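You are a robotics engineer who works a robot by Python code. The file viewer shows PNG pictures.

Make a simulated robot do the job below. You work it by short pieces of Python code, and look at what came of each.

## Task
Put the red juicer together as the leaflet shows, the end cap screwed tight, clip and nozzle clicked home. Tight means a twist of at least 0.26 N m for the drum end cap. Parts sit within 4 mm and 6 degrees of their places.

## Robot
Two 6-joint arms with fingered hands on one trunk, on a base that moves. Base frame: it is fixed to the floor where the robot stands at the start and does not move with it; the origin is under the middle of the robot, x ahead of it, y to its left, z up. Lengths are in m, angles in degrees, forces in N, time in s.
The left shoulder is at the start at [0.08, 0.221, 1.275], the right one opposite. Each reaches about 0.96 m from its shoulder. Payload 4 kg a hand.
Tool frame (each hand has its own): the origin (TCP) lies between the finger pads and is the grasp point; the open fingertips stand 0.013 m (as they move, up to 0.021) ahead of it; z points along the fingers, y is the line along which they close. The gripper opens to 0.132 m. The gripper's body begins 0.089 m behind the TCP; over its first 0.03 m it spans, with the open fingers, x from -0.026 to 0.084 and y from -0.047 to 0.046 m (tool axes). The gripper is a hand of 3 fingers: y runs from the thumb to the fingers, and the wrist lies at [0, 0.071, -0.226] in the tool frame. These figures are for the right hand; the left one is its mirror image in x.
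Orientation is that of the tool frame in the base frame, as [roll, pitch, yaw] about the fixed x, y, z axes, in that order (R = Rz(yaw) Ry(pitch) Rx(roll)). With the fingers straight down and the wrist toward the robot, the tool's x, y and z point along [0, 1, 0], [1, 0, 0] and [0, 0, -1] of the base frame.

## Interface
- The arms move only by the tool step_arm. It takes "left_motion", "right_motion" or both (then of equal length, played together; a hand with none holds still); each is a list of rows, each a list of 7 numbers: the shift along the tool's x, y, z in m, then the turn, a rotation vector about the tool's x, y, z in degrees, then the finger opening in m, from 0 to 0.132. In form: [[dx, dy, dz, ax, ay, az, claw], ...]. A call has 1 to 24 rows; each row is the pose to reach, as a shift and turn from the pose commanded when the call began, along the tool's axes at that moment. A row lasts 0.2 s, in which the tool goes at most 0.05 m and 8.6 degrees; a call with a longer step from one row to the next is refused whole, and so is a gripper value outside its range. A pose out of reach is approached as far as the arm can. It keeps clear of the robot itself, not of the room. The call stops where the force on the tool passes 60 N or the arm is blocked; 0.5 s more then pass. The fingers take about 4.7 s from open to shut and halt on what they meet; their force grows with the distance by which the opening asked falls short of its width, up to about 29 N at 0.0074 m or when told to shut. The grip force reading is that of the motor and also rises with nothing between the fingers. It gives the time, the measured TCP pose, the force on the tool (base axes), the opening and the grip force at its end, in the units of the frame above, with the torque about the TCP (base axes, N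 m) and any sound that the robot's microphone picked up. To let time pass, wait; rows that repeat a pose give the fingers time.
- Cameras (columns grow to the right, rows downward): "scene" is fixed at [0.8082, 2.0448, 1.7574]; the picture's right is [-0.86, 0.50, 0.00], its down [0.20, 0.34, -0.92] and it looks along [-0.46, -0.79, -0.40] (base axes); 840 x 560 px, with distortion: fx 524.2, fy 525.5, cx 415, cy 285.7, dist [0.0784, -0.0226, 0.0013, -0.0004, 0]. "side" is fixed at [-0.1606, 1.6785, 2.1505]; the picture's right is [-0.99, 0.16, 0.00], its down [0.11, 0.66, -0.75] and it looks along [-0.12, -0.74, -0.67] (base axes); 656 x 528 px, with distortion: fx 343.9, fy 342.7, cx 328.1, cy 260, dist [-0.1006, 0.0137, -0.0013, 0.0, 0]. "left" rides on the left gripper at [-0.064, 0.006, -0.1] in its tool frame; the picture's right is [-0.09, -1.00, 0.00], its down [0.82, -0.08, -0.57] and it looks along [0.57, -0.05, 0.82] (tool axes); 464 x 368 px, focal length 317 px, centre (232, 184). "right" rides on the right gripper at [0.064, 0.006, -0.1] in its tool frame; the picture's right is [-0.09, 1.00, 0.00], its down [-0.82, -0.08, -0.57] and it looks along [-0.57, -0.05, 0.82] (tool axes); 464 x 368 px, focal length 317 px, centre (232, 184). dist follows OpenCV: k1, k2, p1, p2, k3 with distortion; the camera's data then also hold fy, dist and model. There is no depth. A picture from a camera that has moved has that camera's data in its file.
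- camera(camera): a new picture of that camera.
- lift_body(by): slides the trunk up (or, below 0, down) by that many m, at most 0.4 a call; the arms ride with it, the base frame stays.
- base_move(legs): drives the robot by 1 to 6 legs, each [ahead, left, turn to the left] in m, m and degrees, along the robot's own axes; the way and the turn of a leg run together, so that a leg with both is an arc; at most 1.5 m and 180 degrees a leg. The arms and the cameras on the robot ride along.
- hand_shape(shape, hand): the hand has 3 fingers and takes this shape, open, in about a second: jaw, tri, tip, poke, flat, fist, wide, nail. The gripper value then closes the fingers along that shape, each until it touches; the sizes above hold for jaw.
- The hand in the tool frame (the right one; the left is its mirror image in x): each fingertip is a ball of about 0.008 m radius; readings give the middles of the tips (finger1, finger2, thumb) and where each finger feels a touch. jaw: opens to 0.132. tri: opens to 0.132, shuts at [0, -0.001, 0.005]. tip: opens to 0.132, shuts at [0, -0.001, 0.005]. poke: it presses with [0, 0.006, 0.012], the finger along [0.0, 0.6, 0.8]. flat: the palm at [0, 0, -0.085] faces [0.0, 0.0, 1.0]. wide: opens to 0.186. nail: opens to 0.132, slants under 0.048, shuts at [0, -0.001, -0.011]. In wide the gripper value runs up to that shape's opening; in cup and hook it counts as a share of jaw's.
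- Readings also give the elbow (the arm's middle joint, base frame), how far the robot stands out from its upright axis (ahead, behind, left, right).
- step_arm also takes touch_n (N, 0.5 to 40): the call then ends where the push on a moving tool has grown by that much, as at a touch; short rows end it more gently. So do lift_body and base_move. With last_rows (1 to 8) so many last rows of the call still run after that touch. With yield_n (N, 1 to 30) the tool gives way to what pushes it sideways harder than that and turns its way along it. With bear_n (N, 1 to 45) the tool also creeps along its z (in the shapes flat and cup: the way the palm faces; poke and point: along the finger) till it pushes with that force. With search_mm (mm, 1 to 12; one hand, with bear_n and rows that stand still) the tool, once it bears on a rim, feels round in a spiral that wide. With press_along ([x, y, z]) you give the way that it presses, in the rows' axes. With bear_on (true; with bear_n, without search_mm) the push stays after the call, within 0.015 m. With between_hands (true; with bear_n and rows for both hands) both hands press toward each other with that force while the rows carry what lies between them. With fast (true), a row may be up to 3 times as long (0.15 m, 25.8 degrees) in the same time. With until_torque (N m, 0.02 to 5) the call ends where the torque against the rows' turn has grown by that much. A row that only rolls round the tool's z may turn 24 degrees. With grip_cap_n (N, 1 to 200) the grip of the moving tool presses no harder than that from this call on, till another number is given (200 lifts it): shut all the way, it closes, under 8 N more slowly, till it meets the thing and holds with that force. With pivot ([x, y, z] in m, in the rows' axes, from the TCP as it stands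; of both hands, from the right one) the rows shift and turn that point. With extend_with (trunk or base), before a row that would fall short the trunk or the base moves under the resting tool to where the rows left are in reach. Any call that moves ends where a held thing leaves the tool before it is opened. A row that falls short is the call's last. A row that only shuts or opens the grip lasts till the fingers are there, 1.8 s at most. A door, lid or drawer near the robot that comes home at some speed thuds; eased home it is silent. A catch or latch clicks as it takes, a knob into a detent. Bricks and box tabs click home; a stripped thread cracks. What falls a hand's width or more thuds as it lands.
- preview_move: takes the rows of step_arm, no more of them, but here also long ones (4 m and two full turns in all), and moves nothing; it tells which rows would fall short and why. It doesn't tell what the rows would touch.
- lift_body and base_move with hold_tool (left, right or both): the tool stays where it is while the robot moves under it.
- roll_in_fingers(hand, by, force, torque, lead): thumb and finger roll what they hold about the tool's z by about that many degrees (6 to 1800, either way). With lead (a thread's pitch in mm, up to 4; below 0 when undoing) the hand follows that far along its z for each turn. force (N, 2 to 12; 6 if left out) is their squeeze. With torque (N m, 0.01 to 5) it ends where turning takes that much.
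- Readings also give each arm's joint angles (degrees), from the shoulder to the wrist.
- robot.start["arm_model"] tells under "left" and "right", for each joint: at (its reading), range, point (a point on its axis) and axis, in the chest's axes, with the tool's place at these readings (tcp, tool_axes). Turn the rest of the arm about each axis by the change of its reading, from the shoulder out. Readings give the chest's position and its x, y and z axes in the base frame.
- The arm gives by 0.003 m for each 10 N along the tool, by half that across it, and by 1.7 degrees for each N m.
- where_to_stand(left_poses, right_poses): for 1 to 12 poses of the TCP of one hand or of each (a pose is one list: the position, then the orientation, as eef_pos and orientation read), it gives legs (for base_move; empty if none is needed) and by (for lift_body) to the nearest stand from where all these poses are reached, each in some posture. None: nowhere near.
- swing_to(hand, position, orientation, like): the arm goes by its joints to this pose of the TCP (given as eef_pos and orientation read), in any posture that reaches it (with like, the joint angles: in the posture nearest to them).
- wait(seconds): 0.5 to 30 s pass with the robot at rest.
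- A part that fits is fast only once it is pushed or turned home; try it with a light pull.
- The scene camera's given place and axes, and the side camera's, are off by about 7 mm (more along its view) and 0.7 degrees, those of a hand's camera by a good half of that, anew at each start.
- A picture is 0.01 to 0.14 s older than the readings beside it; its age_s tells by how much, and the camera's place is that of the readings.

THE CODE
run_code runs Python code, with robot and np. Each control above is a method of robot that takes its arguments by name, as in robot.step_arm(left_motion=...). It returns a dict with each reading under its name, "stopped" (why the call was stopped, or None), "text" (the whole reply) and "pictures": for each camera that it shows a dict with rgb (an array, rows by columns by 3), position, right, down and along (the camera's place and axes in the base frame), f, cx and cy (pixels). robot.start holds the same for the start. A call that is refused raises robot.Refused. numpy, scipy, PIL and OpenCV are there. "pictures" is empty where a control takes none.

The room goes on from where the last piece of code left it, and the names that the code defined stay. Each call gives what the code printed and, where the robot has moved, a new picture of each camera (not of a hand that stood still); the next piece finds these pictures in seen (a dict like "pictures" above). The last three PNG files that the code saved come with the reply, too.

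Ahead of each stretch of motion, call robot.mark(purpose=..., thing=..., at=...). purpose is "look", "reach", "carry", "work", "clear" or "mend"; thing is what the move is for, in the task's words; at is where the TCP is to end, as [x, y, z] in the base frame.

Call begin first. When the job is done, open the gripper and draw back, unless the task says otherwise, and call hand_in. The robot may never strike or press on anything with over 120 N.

Request:
begin()

```text
The code runs in /workdir/runs/start0.
time: 0.0
left_eef_pos: [0.5316, 0.6871, 0.7947]
left_orientation: [159.2, -20.2, 93.7]
left_wrist_force: [-0.3, -0.1, 0.3]
left_moment: [-0.02, -0.03, -0.04]
left_width: 0.132
left_grip_force: 0.1
left_shape: jaw
left_fingertips: [[-0.0121, 0.074, 0.0046], [0.0118, 0.0741, 0.0044], [-0.0003, -0.0747, 0.0038]]
left_joint angles: [41.0, 33.9, 0.0, 68.0, -28.1, -104.0, -40.3]
left_elbow: [0.2615, 0.3808, 0.9842]
right_eef_pos: [0.2695, -0.2064, 1.3176]
right_orientation: [-179.8, 0.1, 90.0]
right_wrist_force: [-0.4, -0.2, -0.3]
right_moment: [0.02, 0.01, -0.02]
right_width: 0.1321
right_grip_force: 0.1
right_shape: jaw
right_fingertips: [[0.0115, 0.0734, 0.0051], [-0.0121, 0.0733, 0.0045], [-0.0003, -0.0755, 0.0044]]
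right_joint angles: [-2.8, 75.9, 0.0, 130.3, -2.0, 114.0, 1.3]
right_elbow: [0.4539, -0.2029, 1.2223]
trunk travel left (down, up): [-0.528, 0.312]
robot x, y, heading: [-0.0022, 0.0027, 0.2]
stands out: [0.616, 0.29, 0.706, 0.294]
chest position: [0.0037, 0.0015, 1.2765]
chest axes: [[1.0, 0.0, -0.0029], [0.0, 1.0, -0.0011], [0.0029, 0.0011, 1.0]]
at 0 s; pictures: scene, right, left, side
```

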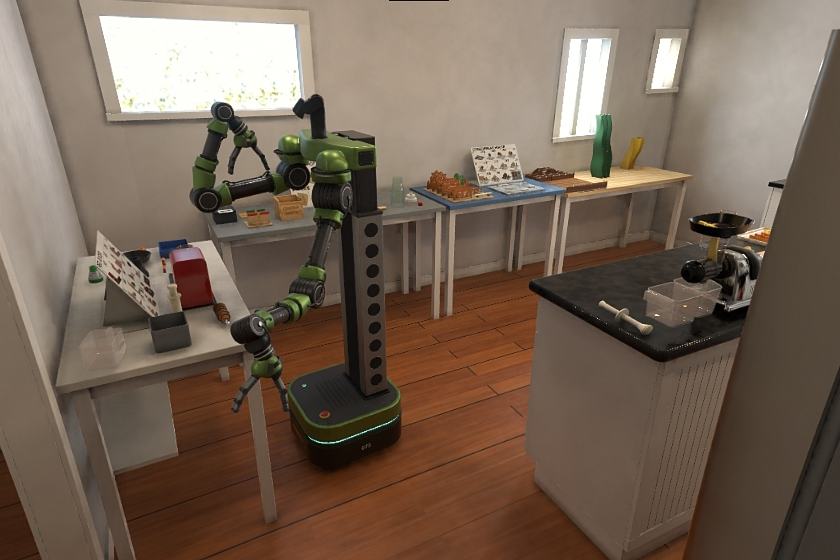

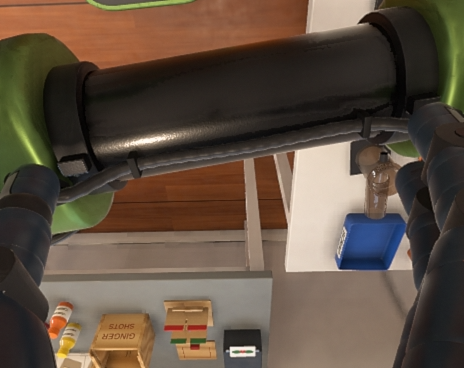

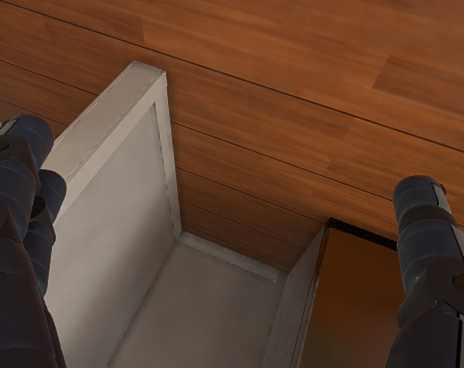

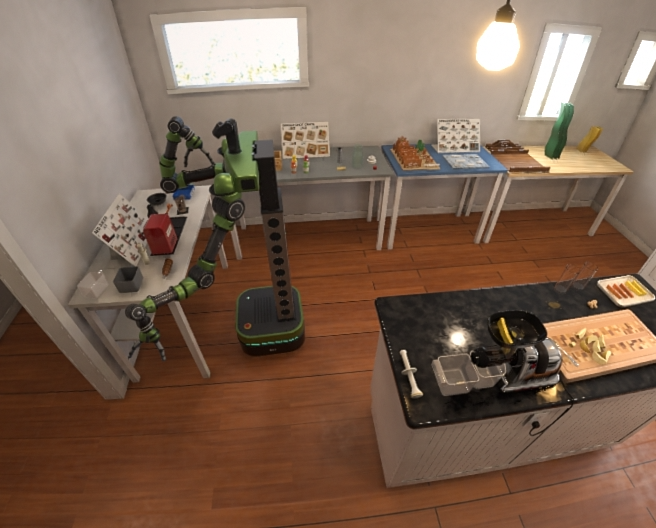

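```python
import cv2, json
from PIL import Image
print(robot.start.keys())
for k,v in robot.start.items():
    if k not in('pictures','text'): print(k,v)
P=robot.start['pictures']
for k,p in P.items():
    print(k,{a:(b if a!='rgb' else b.shape) for a,b in p.items()})
def crop(p,x0,y0,x1,y1,s,name):
    im=p['rgb'] if isinstance(p,dict) else p
    c=cv2.resize(np.ascontiguousarray(im[y0:y1,x0:x1]),None,fx=s,fy=s,interpolation=cv2.INTER_CUBIC)
    Image.fromarray(c).save(name)
crop(P['scene'],50,210,270,400,5,'a.png')
crop(P['side'],60,170,230,320,6,'b.png')
```

```text
dict_keys(['stopped', 'text', 'time', 'left_eef_pos', 'left_orientation', 'left_wrist_force', 'left_moment', 'left_width', 'left_grip_force', 'left_shape', 'left_fingertips', 'left_joint angles', 'left_elbow', 'right_eef_pos', 'right_orientation', 'right_wrist_force', 'right_moment', 'right_width', 'right_grip_force', 'right_shape', 'right_fingertips', 'right_joint angles', 'right_elbow', 'trunk travel left (down, up)', 'robot x, y, heading', 'stands out', 'chest position', 'chest axes', 'pictures', 'arm_model'])
stopped None
time 0.0
left_eef_pos [0.5316, 0.6871, 0.7947]
left_orientation [159.2, -20.2, 93.7]
left_wrist_force [-0.3, -0.1, 0.3]
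left_moment [-0.02, -0.03, -0.04]
left_width 0.132
left_grip_force 0.1
left_shape jaw
left_fingertips [[-0.0121, 0.074, 0.0046], [0.0118, 0.0741, 0.0044], [-0.0003, -0.0747, 0.0038]]
left_joint angles [41.0, 33.9, 0.0, 68.0, -28.1, -104.0, -40.3]
left_elbow [0.2615, 0.3808, 0.9842]
right_eef_pos [0.2695, -0.2064, 1.3176]
right_orientation [-179.8, 0.1, 90.0]
right_wrist_force [-0.4, -0.2, -0.3]
right_moment [0.02, 0.01, -0.02]
right_width 0.1321
right_grip_force 0.1
right_shape jaw
right_fingertips [[0.0115, 0.0734, 0.0051], [-0.0121, 0.0733, 0.0045], [-0.0003, -0.0755, 0.0044]]
right_joint angles [-2.8, 75.9, 0.0, 130.3, -2.0, 114.0, 1.3]
right_elbow [0.4539, -0.2029, 1.2223]
trunk travel left (down, up) [-0.528, 0.312]
robot x, y, heading [-0.0022, 0.0027, 0.2]
stands out [0.616, 0.29, 0.706, 0.294]
chest position [0.0037, 0.0015, 1.2765]
chest axes [[1.0, 0.0, -0.0029], [0.0, 1.0, -0.0011], [0.0029, 0.0011, 1.0]]
arm_model {'left': {'at': [40.99, 33.94, 0.0, 67.97, -28.09, -104.04, -40.3], 'range': [[-107.0, 107.0], [-66.0, 124.0], [0.0, 0.0], [2.0, 147.0], [-164.0, 164.0], [-115.0, 115.0], [-172.0, 172.0]], 'point': [[0.076, 0.2193, 0.1042], [0.0763, 0.2194, 0.0006], [0.124, 0.2607, -0.0925], [0.2589, 0.3777, -0.2886], [0.3457, 0.4531, -0.3028], [0.5173, 0.6023, -0.2541], [0.4933, 0.6238, -0.3163]], 'axis': [[-0.0029, -0.0011, 1.0], [0.656, -0.7548, 0.0011], [0.0, 0.0, 0.0], [0.656, -0.7548, 0.0011], [-0.7379, -0.6416, -0.2093], [0.6534, -0.6016, -0.4596], [0.3429, -0.306, 0.8881]], 'slides': [False, False, False, False, False, False, False], 'tcp': [0.5276, 0.6849, -0.4754], 'tool_axes': [[-0.0618, 0.936, 0.3464], [0.9385, -0.0636, 0.3395], [0.3398, 0.3461, -0.8745]]}, 'right': {'at': [-2.8, 75.91, 0.0, 130.27, -1.97, 113.95, 1.34], 'range': [[-107.0, 107.0], [-66.0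, 124.0], [0.0, 0.0], [2.0, 147.0], [-164.0, 164.0], [-115.0, 115.0], [-172.0, 172.0]], 'point': [[0.076, -0.2224, 0.1037], [0.0763, -0.2223, 0.0001], [0.1854, -0.2169, -0.027], [0.449, -0.204, -0.0533], [0.4344, -0.2048, 0.0616], [0.3313, -0.21, 0.27], [0.2866, -0.21, 0.2162]], 'axis': [[0.0029, 0.0011, -1.0], [0.0489, -0.9988, -0.001], [0.0, 0.0, 0.0], [0.0489, -0.9988, -0.001], [-0.4433, -0.0226, 0.8961], [0.018, -0.9997, -0.0163], [-0.6391, 0.001, -0.7691]], 'slides': [False, False, False, False, False, False, False], 'tcp': [0.2617, -0.2097, 0.0441], 'tool_axes': [[0.0, 1.0, 0.0013], [1.0, 0.0, 0.0048], [0.0048, 0.0013, -1.0]]}}
scene {'position': array([0.8082, 2.0448, 1.7574]), 'right': array([-0.8634,  0.5046,  0.    ]), 'down': array([ 0.1995,  0.3414, -0.9185]), 'along': array([-0.4635, -0.793 , -0.3954]), 'f': 524.2, 'cx': 415.0, 'cy': 285.7, 'fy': 525.5, 'dist': array([ 0.0784, -0.0226,  0.0013, -0.0004,  0.    ]), 'model': 'radial', 'age_s': 0.08, 'rgb': (560, 840, 3)}
right {'position': array([ 0.2743, -0.1417,  1.4171]), 'right': array([ 9.957e-01, -9.260e-02,  4.000e-04]), 'down': array([-0.076 , -0.8145,  0.5752]), 'along': array([-0.053 , -0.5727, -0.818 ]), 'f': 317.4, 'cx': 232.0, 'cy': 184.0, 'age_s': 0.037, 'rgb': (368, 464, 3)}
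left {'position': array([0.5096, 0.5914, 0.8623]), 'right': array([-0.9306, -0.0242, -0.3651]), 'down': array([-0.3127,  0.5712,  0.7589]), 'along': array([ 0.1902,  0.8204, -0.5392]), 'f': 317.4, 'cx': 232.0, 'cy': 184.0, 'age_s': 0.051, 'rgb': (368, 464, 3)}
side {'position': array([-0.1606,  1.6785,  2.1505]), 'right': array([-0.9874,  0.1582,  0.    ]), 'down': array([ 0.1053,  0.657 , -0.7465]), 'along': array([-0.1181, -0.7371, -0.6654]), 'f': 343.9, 'cx': 328.1, 'cy': 260.0, 'fy': 342.7, 'dist': array([-0.1006,  0.0137, -0.0013,  0.    ,  0.    ]), 'model': 'radial', 'age_s': 0.095, 'rgb': (528, 656, 3)}
at 0 s; pictures: a.png, b.png
```

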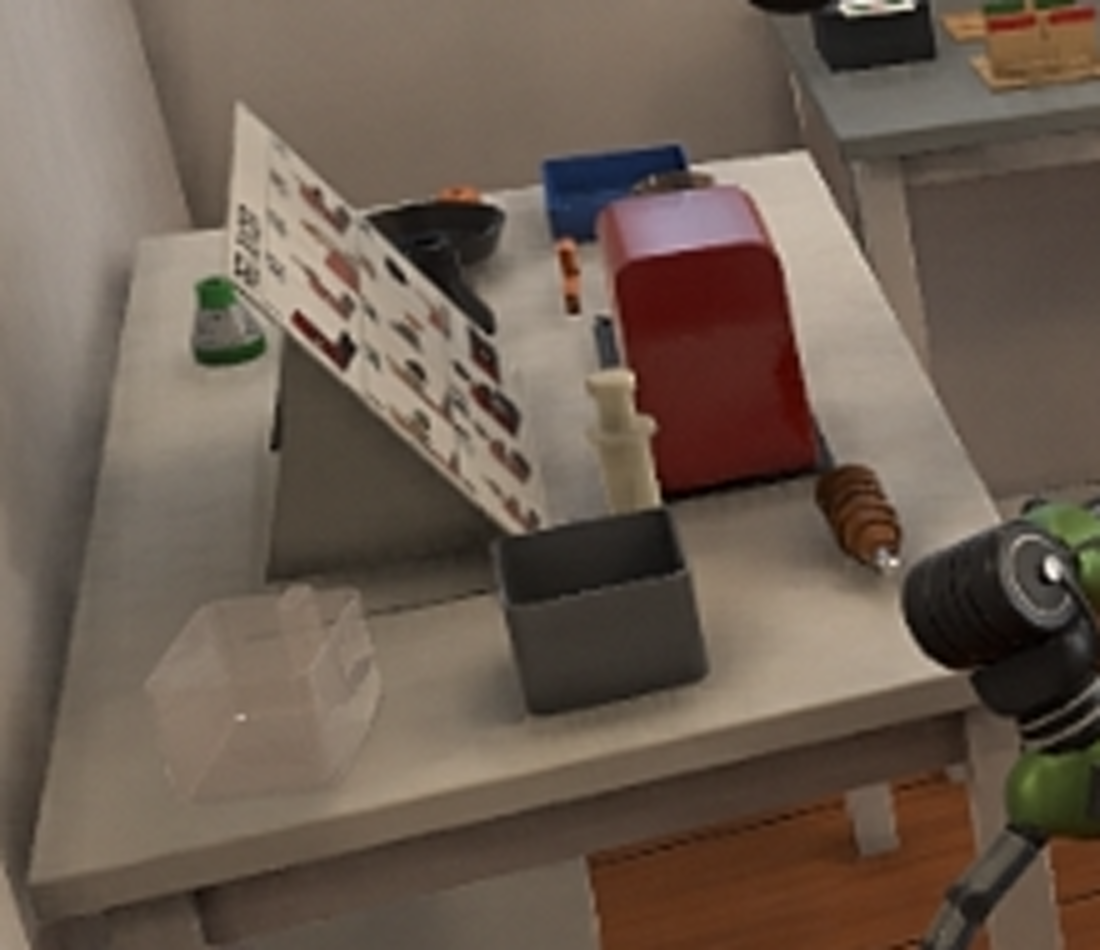

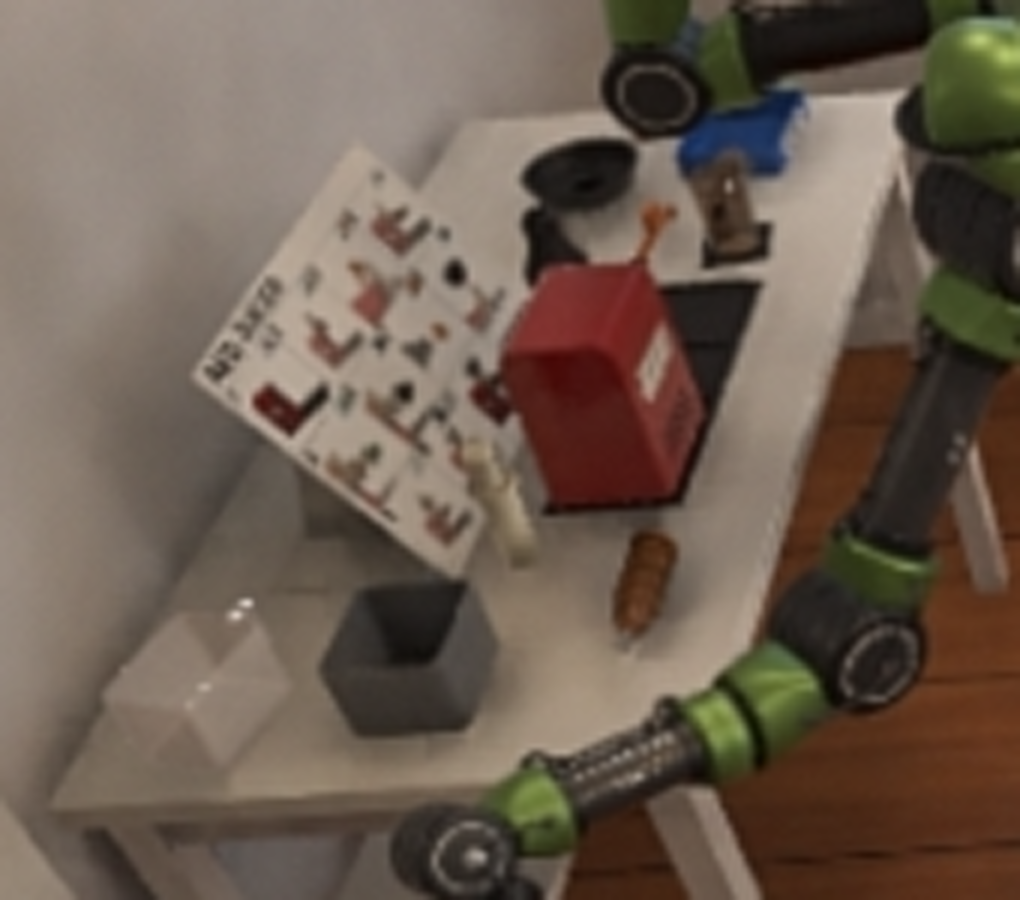

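```python
from scipy.spatial.transform import Rotation as Rot, Slerp
from scipy.optimize import least_squares
np.set_printoptions(precision=4,suppress=True,linewidth=160)
def camR(p): return np.array([p['right'],p['down'],p['along']],float)
def camK(p): return np.array([[p['f'],0,p['cx']],[0,p.get('fy',p['f']),p['cy']],[0,0,1.]])
def ray(p,u,v):
    d=np.array(p['dist'],float) if 'dist' in p and p['dist'] is not None else np.zeros(5)
    n=cv2.undistortPoints(np.array([[[u,v]]],float),camK(p),d)[0,0]
    r=camR(p).T@np.array([n[0],n[1],1.]); return np.array(p['position'],float), r/np.linalg.norm(r)
def proj(p,X):
    X=np.atleast_2d(np.array(X,float))
    d=np.array(p['dist'],float) if 'dist' in p and p['dist'] is not None else np.zeros(5)
    Xc=(X-p['position'])@camR(p).T
    uv,_=cv2.projectPoints(Xc,np.zeros(3),np.zeros(3),camK(p),d)
    return uv[:,0,:]
def tri(*obs):
    A=np.zeros((3,3));b=np.zeros(3);rs=[]
    for p,u,v in obs:
        o,r=ray(p,u,v);M=np.eye(3)-np.outer(r,r);A+=M;b+=M@o;rs.append((o,M))
    X=np.linalg.solve(A,b)
    return X,[round(float(np.linalg.norm(M@(X-o))),4) for o,M in rs]
def onz(p,u,v,z):
    o,r=ray(p,u,v);return o+r*(z-o[2])/r[2]
def onax(p,u,v,i,z):
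    o,r=ray(p,u,v);return o+r*(z-o[i])/r[i]
S=P['scene'];D=P['side']
def a(u,v): return (S,50+u/5-.4,210+v/5-.4)
def b(u,v): return (D,60+u/6-.42,170+v/6-.42)
pts={'tableFL':(a(32,882),b(52,805)),'tableNR':(a(808,152),b(908,90)),'tableFR':(a(138,238),b(462,120)),
'leafTL':(a(228,285),b(192,375)),'leafTR':(a(240,102),b(357,145)),'auger tip':(a(886,565),b(626,645)),
'pusher top':(a(610,378),b(474,445)),'clip':(a(568,250),b(655,215)),'hopper':(a(435,215),b(580,170)),
'bodyTLN':(a(770,255),b(600,348)),'bodyBLN':(a(818,470),b(680,500)),'bodyBLF':(a(665,495),b(548,508)),'bin':(a(600,555),b(415,620)),'jug':(a(265,680),b(195,690))}
for k,v in pts.items(): print(k,*tri(*v))
```

```text
tableFL [1.0351 0.3412 0.8406] [0.0135, 0.0135]
tableNR [ 0.3788 -0.8072  0.8508] [0.021, 0.021]
tableFR [ 0.9704 -0.8513  0.8474] [0.0217, 0.0217]
leafTL [0.879  0.0779 1.1011] [0.0123, 0.0123]
leafTR [ 0.8518 -0.3228  1.1073] [0.0212, 0.0212]
auger tip [0.5273 0.2367 0.868 ] [0.015, 0.015]
pusher top [0.6677 0.064  0.9821] [0.0134, 0.0134]
clip [ 0.6375 -0.4965  0.8869] [0.0232, 0.0232]
hopper [ 0.7326 -0.5694  0.915 ] [0.023, 0.023]
bodyTLN [0.5419 0.0083 1.0371] [0.0118, 0.0118]
bodyBLN [ 0.5285 -0.0023  0.8442] [0.0182, 0.0182]
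bodyBLF [0.6443 0.0248 0.8665] [0.0125, 0.0125]
bin [0.7044 0.2298 0.919 ] [0.0156, 0.0156]
jug [0.9023 0.2707 0.9001] [0.0167, 0.0167]
at 0 s; pictures: none, as the robot has not moved
```

```python
import pickle,os,time
AM=robot.start['arm_model']
ST=dict(robot.start)
def upd(r):
    for k,v in r.items():
        if k not in('pictures',): ST[k]=v
    return r
def RPY(o): return Rot.from_euler('xyz',o,degrees=True).as_matrix()
def toRPY(R): return Rot.from_matrix(R).as_euler('xyz',degrees=True)
def rv(v): return Rot.from_rotvec(np.radians(v)).as_matrix()
def pose(h): return np.array(ST[h+'_eef_pos'],float),RPY(ST[h+'_orientation'])
def chest(): return np.array(ST['chest position'],float),np.array(ST['chest axes'],float).T
def fk(h,q,ch=None):
    m=AM[h];R=np.eye(3);t=np.zeros(3);pts=[]
    for i in range(7):
        p=np.array(m['point'][i]);ax=np.array(m['axis'][i])
        pts.append(R@p+t)
        if np.linalg.norm(ax)<.5: continue
        Ri=rv(ax/np.linalg.norm(ax)*(q[i]-m['at'][i]))
        t=R@(p-Ri@p)+t;R=R@Ri
    cp,cR=ch or chest()
    T=Rot.from_matrix(np.array(m['tool_axes']).T).as_matrix()
    return cR@(R@np.array(m['tcp'])+t)+cp, cR@R@T, np.array(pts)@cR.T+cp
IDX=[0,1,3,4,5,6]
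def ik(h,p,R,q0=None,ch=None):
    q0=np.array(ST[h+'_joint angles'] if q0 is None else q0,float)
    rg=np.array(AM[h]['range'])[IDX]
    def f(x):
        q=np.zeros(7);q[IDX]=x
        pp,RR,_=fk(h,q,ch)
        return np.r_[(pp-p)*1000,np.degrees(Rot.from_matrix(RR@R.T).as_rotvec())*3]
    s=least_squares(f,np.clip(q0[IDX],rg[:,0]+1e-3,rg[:,1]-1e-3),bounds=(rg[:,0],rg[:,1]),max_nfev=40,ftol=1e-5,xtol=1e-5)
    q=np.zeros(7);q[IDX]=s.x
    return q,np.linalg.norm(s.fun)
def ikall(h,p,R,ch=None):
    out=[]
    for j5,j6,j7 in[(0,60,0),(0,-60,0),(100,60,90),(-100,60,-90),(100,-60,90),(-100,-60,-90),(100,60,-90),(-100,60,90),(100,-60,-90),(-100,-60,90),(0,60,150),(0,60,-150),(0,-60,150),(0,-60,-150)]:
        q,e=ik(h,np.array(p),R,[0,45,0,70,j5,j6,j7],ch)
        if e<1 and not any(np.abs(q-o).max()<3 for o in out): out.append(q)
    return out
def frame(z,y):
    z=np.array(z,float);z/=np.linalg.norm(z);y=np.array(y,float);y=y-z*(y@z);y/=np.linalg.norm(y)
    return np.c_[np.cross(y,z),y,z]
for h in('left','right'):
    p,R,_=fk(h,ST[h+'_joint angles']);print(h,p-pose(h)[0],np.degrees(Rot.from_matrix(R@pose(h)[1].T).as_rotvec()))
GR={'left':.132,'right':.132}
def path(h,wps,v=.04,w=7.5,start=None):
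    p0,R0=start or pose(h);g0=GR[h];out=[]
    for wp in wps:
        p1=np.array(wp[0],float);R1=R0 if wp[1] is None else wp[1];g1=wp[2] if len(wp)>2 and wp[2] is not None else g0
        vv=wp[3] if len(wp)>3 else v
        dr=Rot.from_matrix(R0.T@R1).as_rotvec()
        n=max(1,int(np.ceil(max(np.linalg.norm(p1-p0)/vv,np.degrees(np.linalg.norm(dr))/w)-1e-6)))
        for i in range(1,n+1):
            out.append((p0+(p1-p0)*i/n,R0@Rot.from_rotvec(dr*i/n).as_matrix(),g1))
        p0,R0,g0=p1,R1,g1
    return out
def torows(ref,pl):
    p0,R0=ref
    return [[*map(float,R0.T@(p-p0)),*map(float,np.degrees(Rot.from_matrix(R0.T@R).as_rotvec())),float(g)] for p,R,g in pl]
def chk(h,pl,q=None,ch=None,every=3):
    q=np.array(ST[h+'_joint angles']) if q is None else q
    for i,(p,R,g) in enumerate(pl):
        q2,e=ik(h,p,R,q,ch);d=np.abs(q2-q).max();q=q2
        if i%every==0 or i==len(pl)-1 or e>1 or d>25:
            pts=fk(h,q,ch)[2]
            print(i,p.round(3),q.round(0),'err%.1f dq%.0f'%(e,d),'elb',pts[3].round(2),'wr',pts[5].round(2))
    return q
def brief(r,hs=('left','right')):
    print('t',r.get('time'),'stopped:',r.get('stopped'))
    for h in hs:
        print(h,*[f"{k}={r.get(h+'_'+k)}" for k in('eef_pos','orientation','wrist_force','moment','width','grip_force','joint angles')])
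    known=set(robot.start.keys())
    for k in r:
        if k not in known: print('  ',k,':',r[k])
def run(h,pl,quiet=False,**kw):
    ref=pose(h)
    n=int(np.ceil(len(pl)/24));m=int(np.ceil(len(pl)/n))
    for i in range(0,len(pl),m):
        c=pl[i:i+m]
        r=upd(robot.step_arm(**{h+'_motion':torows(ref,c)},**kw));GR[h]=c[-1][2]
        ref=(c[-1][0],c[-1][1])
        if r['stopped']: break
    if not quiet: brief(r,(h,))
    return r
def move(h,wps,v=.04,w=7.5,**kw): return run(h,path(h,wps,v,w),**kw)
PIC={}
def snap(c,name,s=2,save=True):
    r=robot.camera(camera=c);p=r['pictures'][c];PIC[name]=p
    if c in('left','right'): p['tool']=pose(c)
    if save: crop(p,0,0,9999,9999,s,name+'.png')
    return p
def down(yaw): return RPY([180,0,yaw])
pl=path('right',[([.56,-.30,1.22],down(110)),([.68,-.14,1.16],rv([0,-6,0])@down(180))])
chk('right',pl)
print(len(pl))
print(robot.preview_move(right_motion=torows(pose('right'),pl))['text'])
```

```text
left [-0.0018 -0.0012  0.0039] [ 0.0572 -0.2286 -0.0702]
right [-0.0038 -0.0016  0.0023] [ 0.1522 -0.3782  0.0033]
0 [ 0.302 -0.217  1.307] [ -2.  72.   0. 129.   1. 115.   0.] err29.2 dq4 elb [ 0.45 -0.21  1.2 ] wr [ 0.36 -0.21  1.53]
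1 [ 0.334 -0.227  1.296] [ -2.  70.   0. 127.   5. 115.   1.] err59.7 dq4 elb [ 0.44 -0.21  1.18] wr [ 0.39 -0.21  1.52]
2 [ 0.366 -0.238  1.285] [ -5.  67.   0. 124.  11. 115.   6.] err88.4 dq6 elb [ 0.44 -0.19  1.16] wr [ 0.41 -0.19  1.51]
3 [ 0.399 -0.248  1.274] [ -9.  64.   0. 122.  20. 115.  14.] err113.4 dq9 elb [ 0.43 -0.17  1.14] wr [ 0.44 -0.17  1.49]
4 [ 0.431 -0.258  1.263] [-12.  60.   0. 119.  29. 115.  22.] err133.1 dq10 elb [ 0.42 -0.15  1.12] wr [ 0.46 -0.14  1.46]
5 [ 0.463 -0.269  1.253] [-13.  57.   0. 116.  39. 115.  29.] err147.9 dq10 elb [ 0.41 -0.15  1.1 ] wr [ 0.48 -0.13  1.44]
6 [ 0.495 -0.279  1.242] [-13.  54.   0. 113.  49. 115.  36.] err158.1 dq9 elb [ 0.4  -0.15  1.09] wr [ 0.51 -0.12  1.41]
7 [ 0.528 -0.29   1.231] [-12.  52.   0. 110.  58. 115.  43.] err164.3 dq9 elb [ 0.39 -0.16  1.08] wr [ 0.53 -0.13  1.39]
8 [ 0.56 -0.3   1.22] [-10.  51.   0. 105.  67. 115.  51.] err166.9 dq9 elb [ 0.39 -0.16  1.07] wr [ 0.56 -0.13  1.37]
9 [ 0.572 -0.284  1.214] [-12.  51.   0. 105.  72. 115.  53.] err159.4 dq5 elb [ 0.39 -0.16  1.07] wr [ 0.56 -0.12  1.36]
10 [ 0.584 -0.268  1.208] [-13.  50.   0. 104.  77. 115.  54.] err151.2 dq5 elb [ 0.38 -0.15  1.07] wr [ 0.56 -0.11  1.36]
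11 [ 0.596 -0.252  1.202] [-15.  50.   0. 103.  81. 115.  56.] err142.3 dq5 elb [ 0.38 -0.14  1.07] wr [ 0.57 -0.09  1.35]
12 [ 0.608 -0.236  1.196] [-16.  50.   0. 101.  86. 115.  57.] err132.7 dq5 elb [ 0.38 -0.14  1.07] wr [ 0.57 -0.08  1.35]
13 [ 0.62 -0.22  1.19] [-17.  51.   0. 100.  91. 115.  58.] err122.3 dq5 elb [ 0.38 -0.13  1.07] wr [ 0.57 -0.07  1.35]
14 [ 0.632 -0.204  1.184] [-17.  51.   0.  98.  96. 115.  59.] err111.2 dq5 elb [ 0.38 -0.13  1.07] wr [ 0.58 -0.07  1.35]
15 [ 0.644 -0.188  1.178] [-18.  52.   0.  95. 101. 115.  59.] err99.3 dq5 elb [ 0.38 -0.12  1.08] wr [ 0.59 -0.06  1.35]
16 [ 0.656 -0.172  1.172] [-18.  53.   0.  93. 106. 115.  60.] err86.6 dq5 elb [ 0.39 -0.12  1.08] wr [ 0.6  -0.05  1.35]
17 [ 0.668 -0.156  1.166] [-18.  55.   0.  90. 112. 115.  60.] err73.1 dq5 elb [ 0.39 -0.12  1.09] wr [ 0.61 -0.05  1.35]
18 [ 0.68 -0.14  1.16] [-18.  56.   0.  86. 117. 115.  60.] err58.6 dq5 elb [ 0.4  -0.12  1.1 ] wr [ 0.62 -0.04  1.35]
19
right hand would fall short: row 1, 2, 3, 4, 5, 6, 7, 8, 9, 10, 11, 12, 13, 14, 15, 16, 17, 18, 19 (row 1: joint 5 at its end (1 is at the shoulder); short by 0.031 m and 2.0 degrees; the last pose is in reach with the trunk moved by 0.25 m; with extend_with the robot looks for a place from which the rows are in reach)
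right fingertips at the last pose, as now bent (base frame): [[0.668, -0.067, 1.156], [0.691, -0.067, 1.159], [0.679, -0.216, 1.158]]
at 0 s; pictures: scene, side
```

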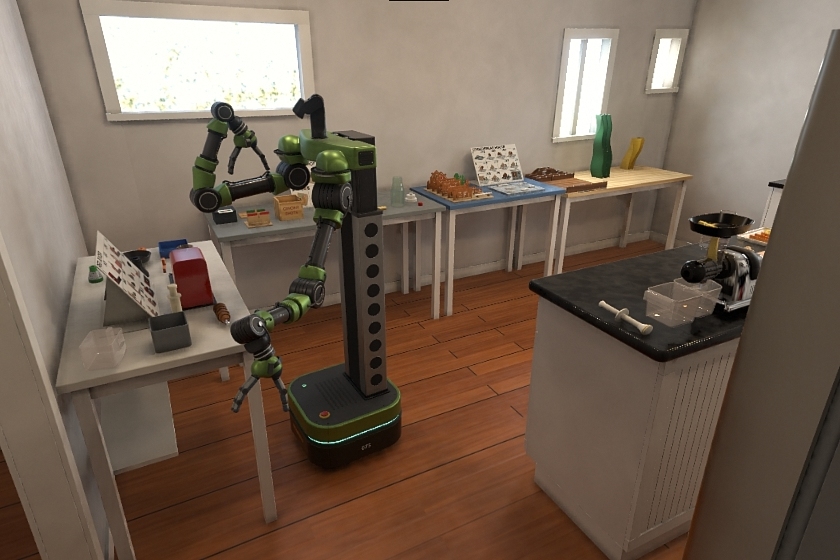

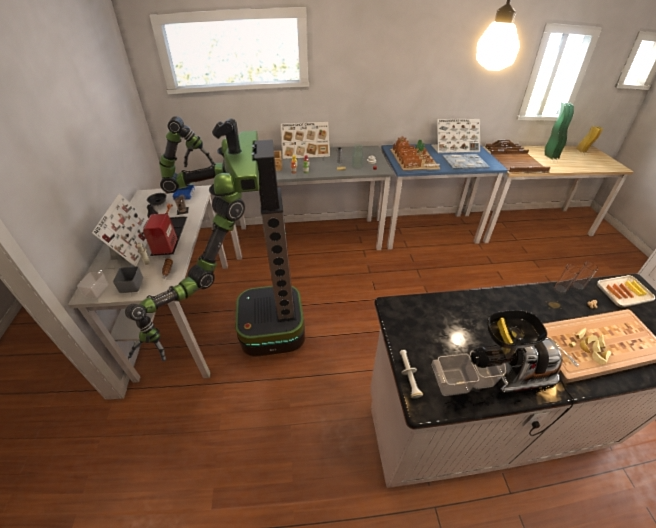

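```python
def chz(dz,dx=0,dy=0):
    cp,cR=chest();return cp+np.array([dx,dy,dz]),cR
for dz in(0,.15,.25):
  for p,R,n in[([.56,-.40,1.22],down(200),'over'),([.68,-.14,1.16],rv([0,-6,0])@down(180),'read'),([.6,-.45,.9],down(180),'pick180'),([.6,-.45,.9],down(270),'pick270'),([.6,-.25,.98],down(270),'ins270'),([.6,-.25,.98],down(90),'ins90')]:
    print(dz,n,[q.round(0).tolist() for q in ikall('right',p,R,chz(dz))])
```

```text
0 over []
0 read []
0 pick180 [[17.0, 32.0, 0.0, 89.0, 141.0, 104.0, 57.0], [17.0, 32.0, 0.0, 89.0, -39.0, -104.0, -123.0]]
0 pick270 [[27.0, 27.0, 0.0, 98.0, -163.0, 89.0, -22.0], [27.0, 27.0, 0.0, 98.0, 17.0, -89.0, 158.0]]
0 ins270 []
0 ins90 []
0.15 over []
0.15 read []
0.15 pick180 [[17.0, 26.0, 0.0, 73.0, 142.0, 87.0, 71.0], [17.0, 26.0, 0.0, 73.0, -38.0, -87.0, -109.0]]
0.15 pick270 [[27.0, 20.0, 0.0, 83.0, -162.0, 67.0, -29.0], [27.0, 20.0, 0.0, 83.0, 18.0, -67.0, 151.0]]
0.15 ins270 []
0.15 ins90 []
0.25 over [[14.0, 29.0, 0.0, 109.0, 146.0, 109.0, 36.0], [14.0, 29.0, 0.0, 109.0, -34.0, -109.0, -144.0]]
0.25 read [[-15.0, 41.0, 0.0, 76.0, 135.0, 115.0, 87.0], [-15.0, 41.0, 0.0, 76.0, -45.0, -115.0, -93.0]]
0.25 pick180 [[17.0, 28.0, 0.0, 53.0, 140.0, 73.0, 83.0], [17.0, 28.0, 0.0, 53.0, -40.0, -73.0, -97.0]]
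0.25 pick270 [[27.0, 20.0, 0.0, 65.0, -158.0, 51.0, -36.0], [27.0, 20.0, 0.0, 65.0, 22.0, -51.0, 144.0]]
0.25 ins270 []
0.25 ins90 []
at 0 s; pictures: none, as the robot has not moved
```

```python
def camT(h):
    p=robot.start['pictures'][h];tp=np.array(robot.start[h+'_eef_pos']);R=RPY(robot.start[h+'_orientation'])
    return R.T@(p['position']-tp),Rot.from_matrix(R.T@camR(p).T).as_matrix()
CT={h:camT(h) for h in('left','right')};print(CT)
def lookpose(h,cp,tg,right):
    z=np.array(tg,float)-cp;z/=np.linalg.norm(z);x=np.array(right,float);x-=z*(x@z);x/=np.linalg.norm(x)
    Rc=np.c_[x,np.cross(z,x),z];R=Rc@CT[h][1].T
    return np.array(cp)-R@CT[h][0],R
cp=np.array([.58,-.15,1.27]);tg=np.array([.78,-.125,.97]);ax=(tg-cp)/np.linalg.norm(tg-cp)
for roll in(-90,-60,-45,-30,-15,0,15):
    p,R=lookpose('right',cp,tg,rv(ax*roll)@[0,1,0])
    print(roll,p,toRPY(R),[q.round(0).tolist() for q in ikall('right',p,R,chz(.27))])
```

```text
{'left': (array([-0.065 ,  0.0078, -0.0997]), array([[-0.0924,  0.816 ,  0.5707],
       [-0.9957, -0.0767, -0.0517],
       [ 0.0016, -0.573 ,  0.8196]])), 'right': (array([ 0.0645,  0.0045, -0.0996]), array([[-0.0926, -0.8155, -0.5713],
       [ 0.9957, -0.078 , -0.0501],
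       [-0.0037, -0.5735,  0.8192]]))}
-90 [ 0.6449 -0.1459  1.1706] [-144.07    -28.5981 -103.6892] [[-25.0, 11.0, 0.0, 103.0, 124.0, 58.0, 21.0], [-25.0, 11.0, 0.0, 103.0, -56.0, -58.0, -159.0]]
-60 [ 0.6432 -0.1448  1.1696] [-153.4029  -14.4317 -125.312 ] [[-24.0, 22.0, 0.0, 95.0, 121.0, 81.0, 40.0], [-24.0, 22.0, 0.0, 95.0, -59.0, -81.0, -140.0]]
-45 [ 0.6426 -0.1439  1.1693] [-159.7383   -8.8431 -136.5043] [[-23.0, 27.0, 0.0, 91.0, 123.0, 91.0, 48.0], [-23.0, 27.0, 0.0, 91.0, -57.0, -91.0, -132.0]]
-30 [ 0.6422 -0.1429  1.1691] [-166.9756   -4.5928 -148.1289] [[-20.0, 31.0, 0.0, 87.0, 126.0, 100.0, 57.0], [-20.0, 31.0, 0.0, 87.0, -54.0, -100.0, -123.0]]
-15 [ 0.6421 -0.1417  1.1691] [-174.894    -1.907  -160.1521] [[-17.0, 35.0, 0.0, 84.0, 131.0, 109.0, 66.0], [-17.0, 35.0, 0.0, 84.0, -49.0, -109.0, -114.0]]
0 [ 0.6422 -0.1406  1.1692] [ 176.81     -0.9473 -172.4181] []
15 [ 0.6425 -0.1396  1.1695] [168.5001  -1.7751 175.3066] []
at 0 s; pictures: none, as the robot has not moved
```

```python
p,R=lookpose('right',cp,tg,rv(ax*-20)@[0,1,0])
robot.mark(purpose='look',thing='leaflet',at=p.tolist())
r=upd(robot.lift_body(by=.27));brief(r)
snap('right','r0');snap('left','l0',save=False)
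try:
    r=upd(robot.swing_to(hand='right',position=p.tolist(),orientation=toRPY(R).tolist(),like=[-18,34,0,85,-51,-106,-117]));brief(r)
    snap('right','r1',3)
except robot.Refused as e: print('refused',e)
```

```text
t 4.1 stopped: None
left eef_pos=[0.5327, 0.6859, 1.0656] orientation=[159.2, -20.1, 93.5] wrist_force=[0.3, 0.0, 0.1] moment=[-0.01, 0.02, 0.0] width=0.132 grip_force=0.0 joint angles=[41.0, 33.9, 0.0, 68.0, -28.1, -104.2, -40.4]
right eef_pos=[0.2701, -0.2066, 1.5877] orientation=[-179.8, 0.1, 90.0] wrist_force=[-0.2, 0.0, -0.8] moment=[0.0, 0.0, -0.02] width=0.1321 grip_force=0.0 joint angles=[-2.7, 75.9, 0.0, 130.3, -1.9, 113.8, 1.4]
t 11.7 stopped: None
left eef_pos=[0.5325, 0.686, 1.0661] orientation=[159.2, -20.1, 93.5] wrist_force=[-0.1, -0.6, -0.4] moment=[0.01, 0.02, -0.01] width=0.132 grip_force=0.0 joint angles=[41.0, 33.9, 0.0, 68.3, -28.1, -104.3, -40.4]
right eef_pos=[0.6416, -0.1425, 1.1689] orientation=[-172.3, -2.6, -156.0] wrist_force=[0.4, -1.6, 0.4] moment=[0.01, 0.0, -0.02] width=0.1321 grip_force=0.1 joint angles=[-18.1, 33.2, 0.0, 85.9, -50.5, -106.6, -117.9]
at 12 s; pictures: scene, right, left, side, r0.png, r1.png
```

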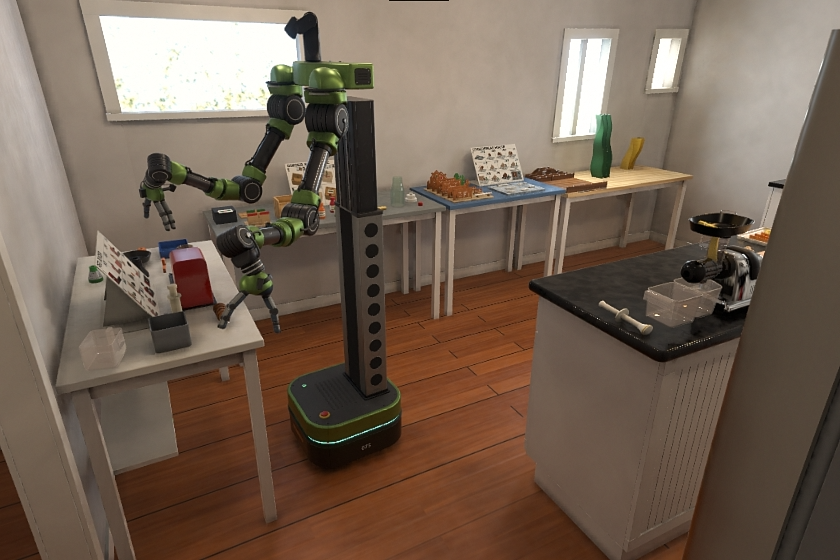

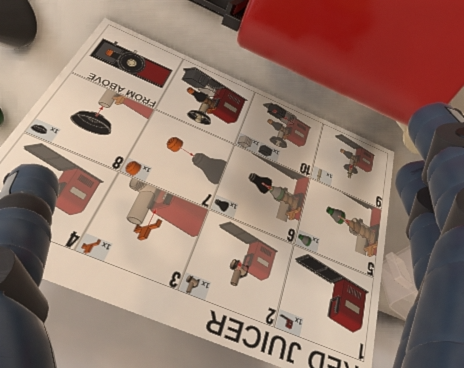

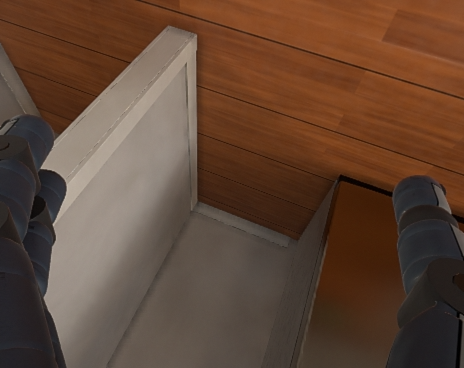

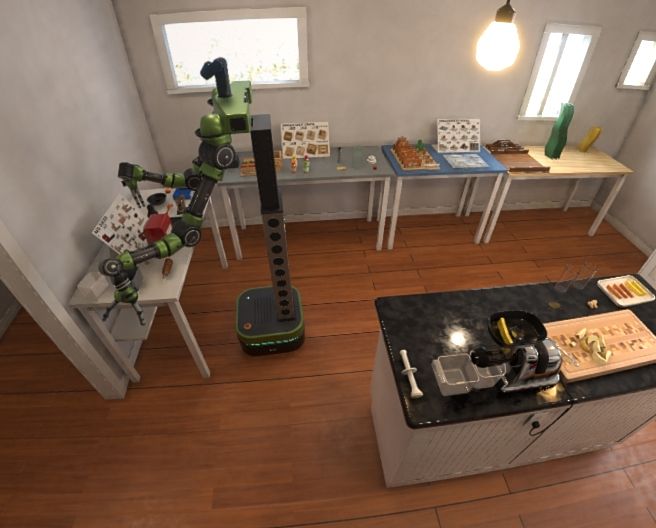

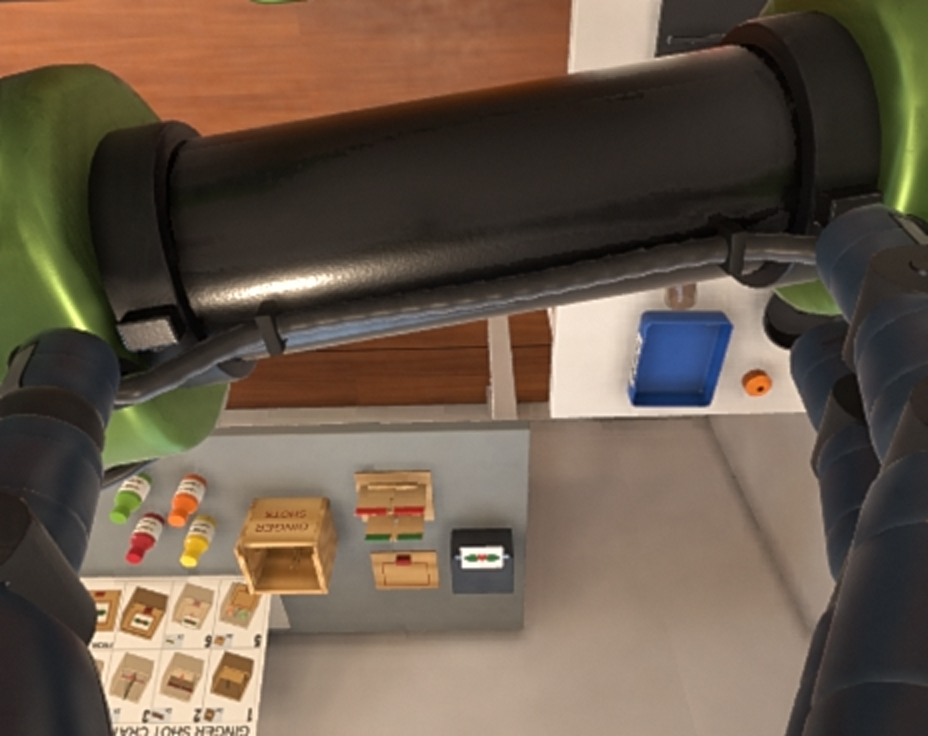

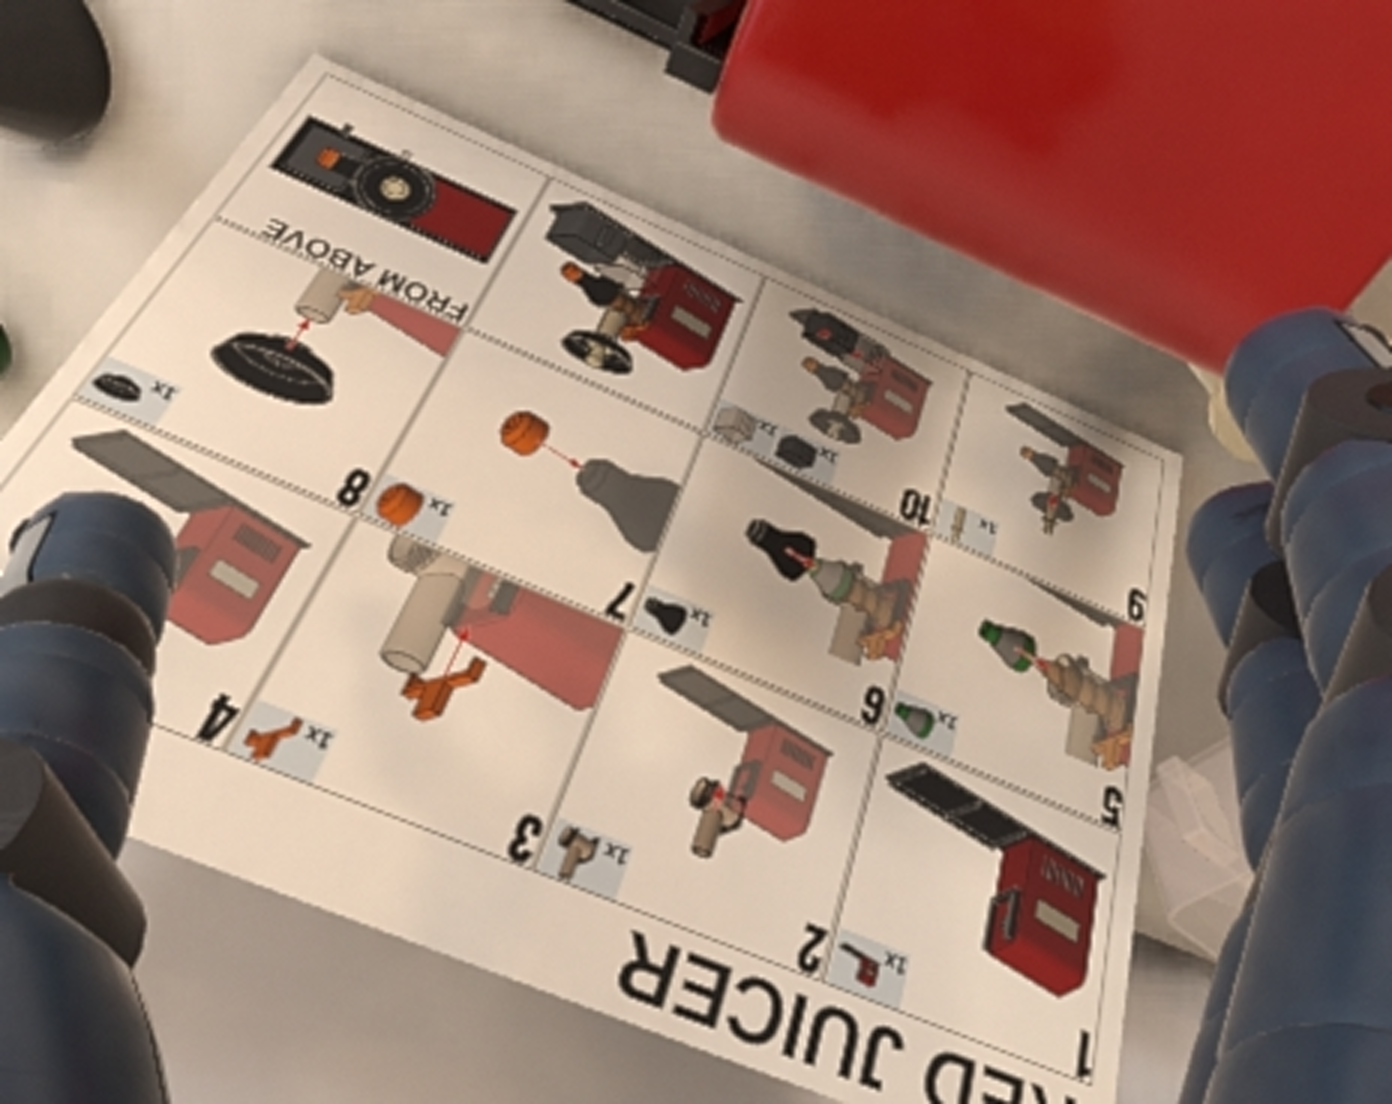

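```python
def snapavg(c,name,n=4,s=2,save=True):
    ps=[robot.camera(camera=c)['pictures'][c] for i in range(n)]
    p=dict(ps[-1]);p['rgb']=np.mean([q['rgb'] for q in ps],0).round().astype(np.uint8);PIC[name]=p
    if c in('left','right'): p['tool']=pose(c);p['hand']=c
    if save: crop(p,0,0,9999,9999,s,name+'.png')
    return p
p=snapavg('right','r1',6,save=False)
src=np.float32([[1092,1082],[1163,460],[328,72],[78,396]])/3-1/3
dst=np.float32([[20,20],[20,1220],[1820,1220],[1820,420]])
H=cv2.getPerspectiveTransform(src,dst)
L=cv2.warpPerspective(p['rgb'],H,(1840,1240),flags=cv2.INTER_LANCZOS4)
Image.fromarray(L).save('leaf.png')
```

```text
at 12 s; pictures: leaf.png
```

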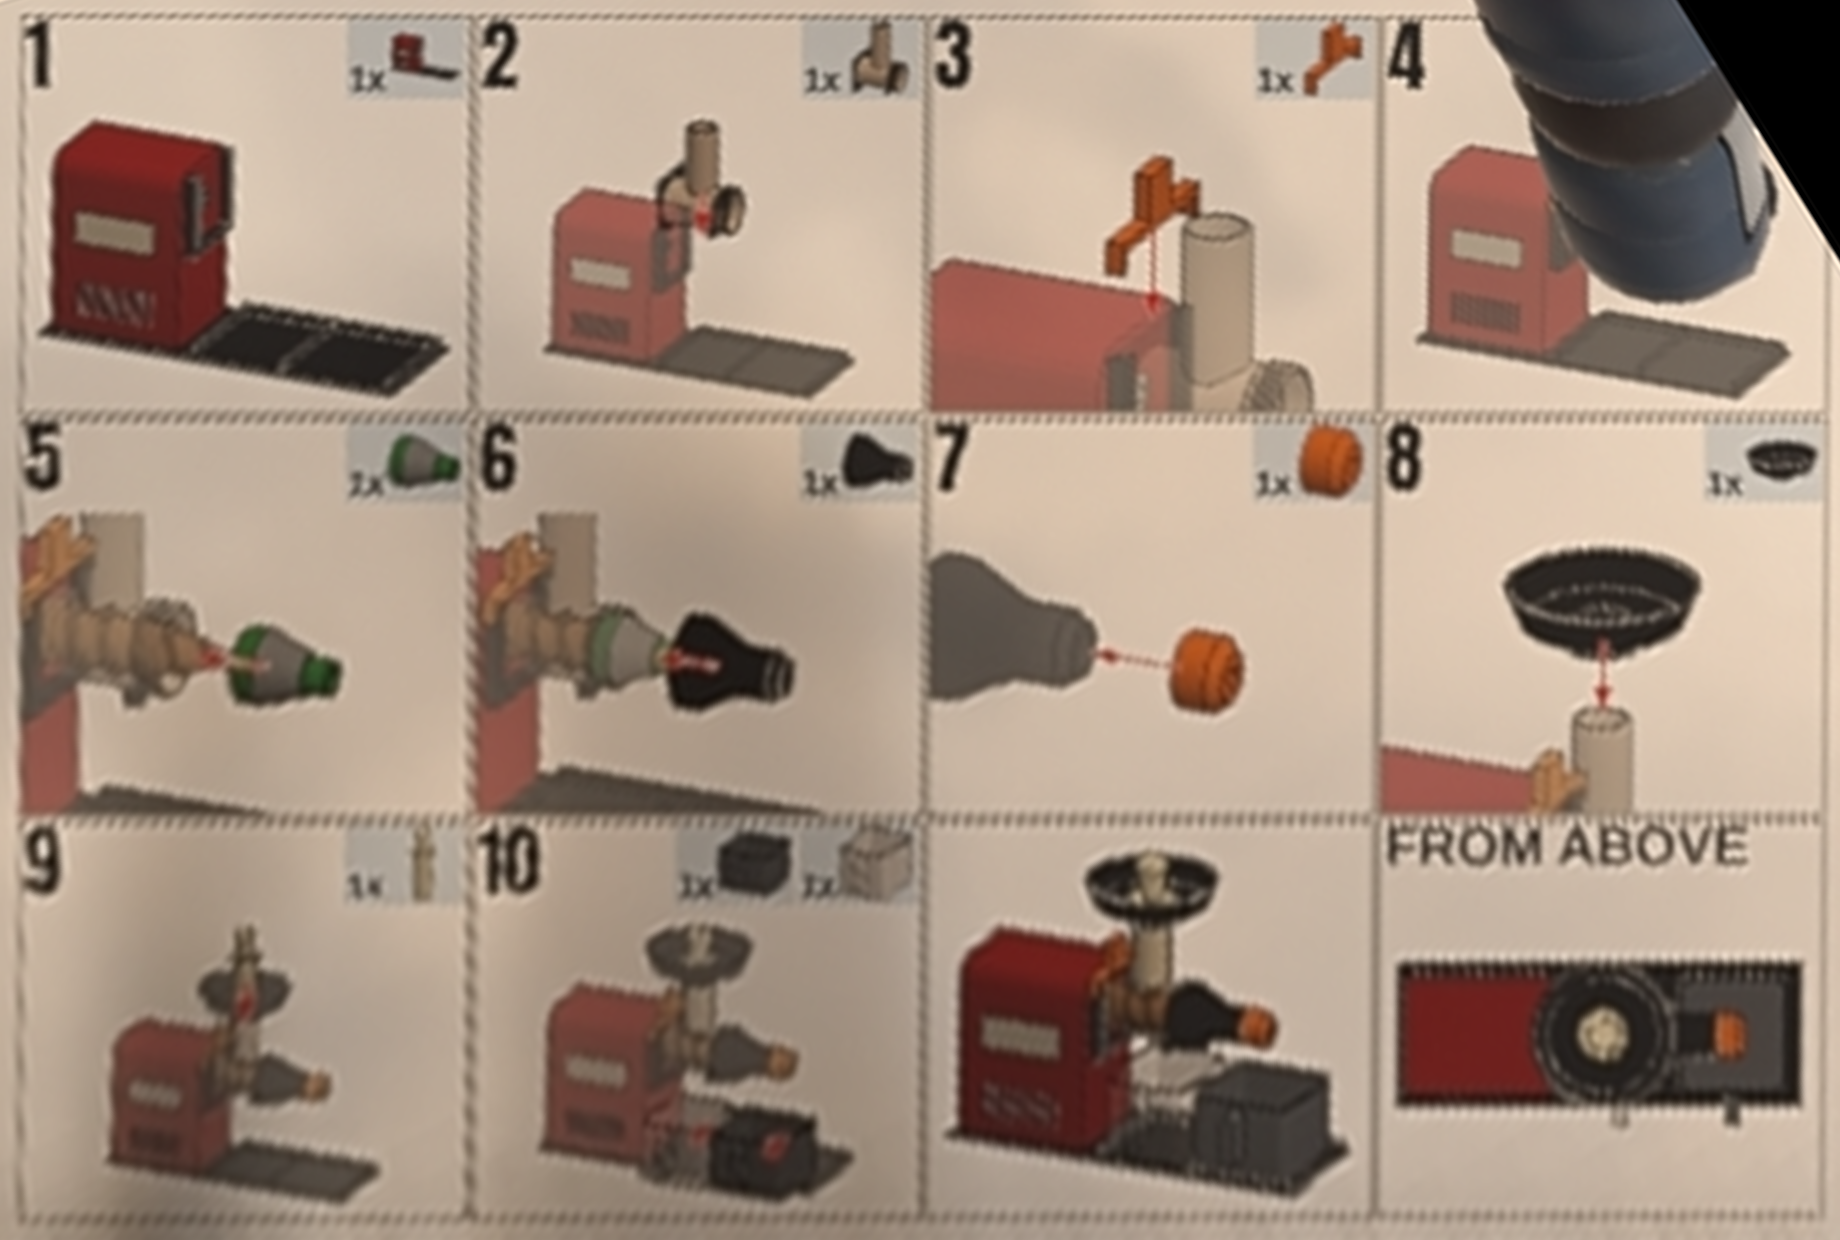

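```python
def lp(h,cp,tg,yawdir):
    return lookpose(h,np.array(cp,float),tg,[np.cos(np.radians(yawdir)),np.sin(np.radians(yawdir)),0])
A=lp('right',[.575,-.37,1.22],[.71,-.24,.95],125)
B=lp('right',[.53,-.56,1.20],[.70,-.42,.85],130)
C=lp('right',[.48,-.70,1.15],[.58,-.52,.87],150)
for X in(A,B,C): print(X[0],toRPY(X[1]))
chk('right',path('right',[A,B,C]))
```

```text
[ 0.6202 -0.3241  1.1202] [ 176.0058   -0.0786 -136.7916]
[ 0.5753 -0.5212  1.0973] [-179.8133   -2.8455 -134.84  ]
[ 0.5115 -0.6409  1.0519] [ 179.8849    1.3508 -114.3624]
0 [ 0.637 -0.179  1.159] [ -14.   30.    0.   90.  -46. -103. -123.] err0.0 dq5 elb [ 0.3  -0.17  1.24] wr [ 0.6  -0.09  1.38]
3 [ 0.624 -0.288  1.13 ] [   2.   24.    0.   95.  -28.  -93. -140.] err0.0 dq6 elb [ 0.27 -0.23  1.22] wr [ 0.59 -0.24  1.36]
6 [ 0.605 -0.39   1.113] [  14.   23.    0.   95.  -19.  -85. -153.] err0.0 dq4 elb [ 0.26 -0.26  1.21] wr [ 0.57 -0.34  1.34]
9 [ 0.583 -0.488  1.101] [  25.   23.    0.   92.  -15.  -78. -163.] err0.0 dq3 elb [ 0.25 -0.3   1.22] wr [ 0.54 -0.43  1.33]
11 [ 0.559 -0.551  1.086] [  33.   23.    0.   90.   -8.  -73. -172.] err6.7 dq6 elb [ 0.23 -0.32  1.22] wr [ 0.51 -0.5   1.31]
12 [ 0.543 -0.581  1.075] [  36.   23.    0.   87.   -7.  -70. -172.] err30.2 dq3 elb [ 0.23 -0.32  1.21] wr [ 0.5  -0.52  1.3 ]
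13 [ 0.527 -0.611  1.063] [  38.   23.    0.   85.   -7.  -67. -172.] err53.7 dq3 elb [ 0.22 -0.33  1.22] wr [ 0.49 -0.54  1.28]
14 [ 0.511 -0.641  1.052] [  41.   24.    0.   81.   -8.  -64. -172.] err76.9 dq3 elb [ 0.22 -0.34  1.22] wr [ 0.48 -0.56  1.27]
at 12 s; pictures: none, as the robot has not moved
```

```python
robot.mark(purpose='reach',thing='drum',at=[.53,-.55,1.05])
move('right',[A])
snapavg('right','rA',5,3)
r=upd(robot.base_move(legs=[[0,-.2,0]]));brief(r);print(r['robot x, y, heading'])
snapavg('right','rB',4,3)
```

```text
t 13.4 stopped: None
right eef_pos=[0.6214, -0.3228, 1.1215] orientation=[176.2, -0.1, -136.9] wrist_force=[0.6, 0.2, -0.4] moment=[-0.01, -0.02, 0.0] width=0.1321 grip_force=0.0 joint angles=[7.2, 24.0, 0.0, 95.5, -22.1, -90.0, -146.2]
   right joints allow a turn about the tool's z of : [50.0, -20.0]
t 15.8 stopped: None
left eef_pos=[0.5326, 0.4866, 1.0647] orientation=[159.2, -20.1, 93.6] wrist_force=[0.1, 0.2, -0.3] moment=[0.01, 0.01, 0.01] width=0.132 grip_force=0.1 joint angles=[41.0, 34.0, 0.0, 68.0, -28.1, -104.2, -40.4]
right eef_pos=[0.6221, -0.5238, 1.1207] orientation=[176.2, -0.2, -136.8] wrist_force=[-0.5, -0.2, 0.4] moment=[0.01, 0.0, -0.01] width=0.1321 grip_force=0.1 joint angles=[7.2, 24.0, 0.0, 95.4, -22.2, -90.0, -146.1]
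[-0.0008, -0.1996, 0.0]
at 16 s; pictures: scene, right, left, side, rA.png, rB.png
```

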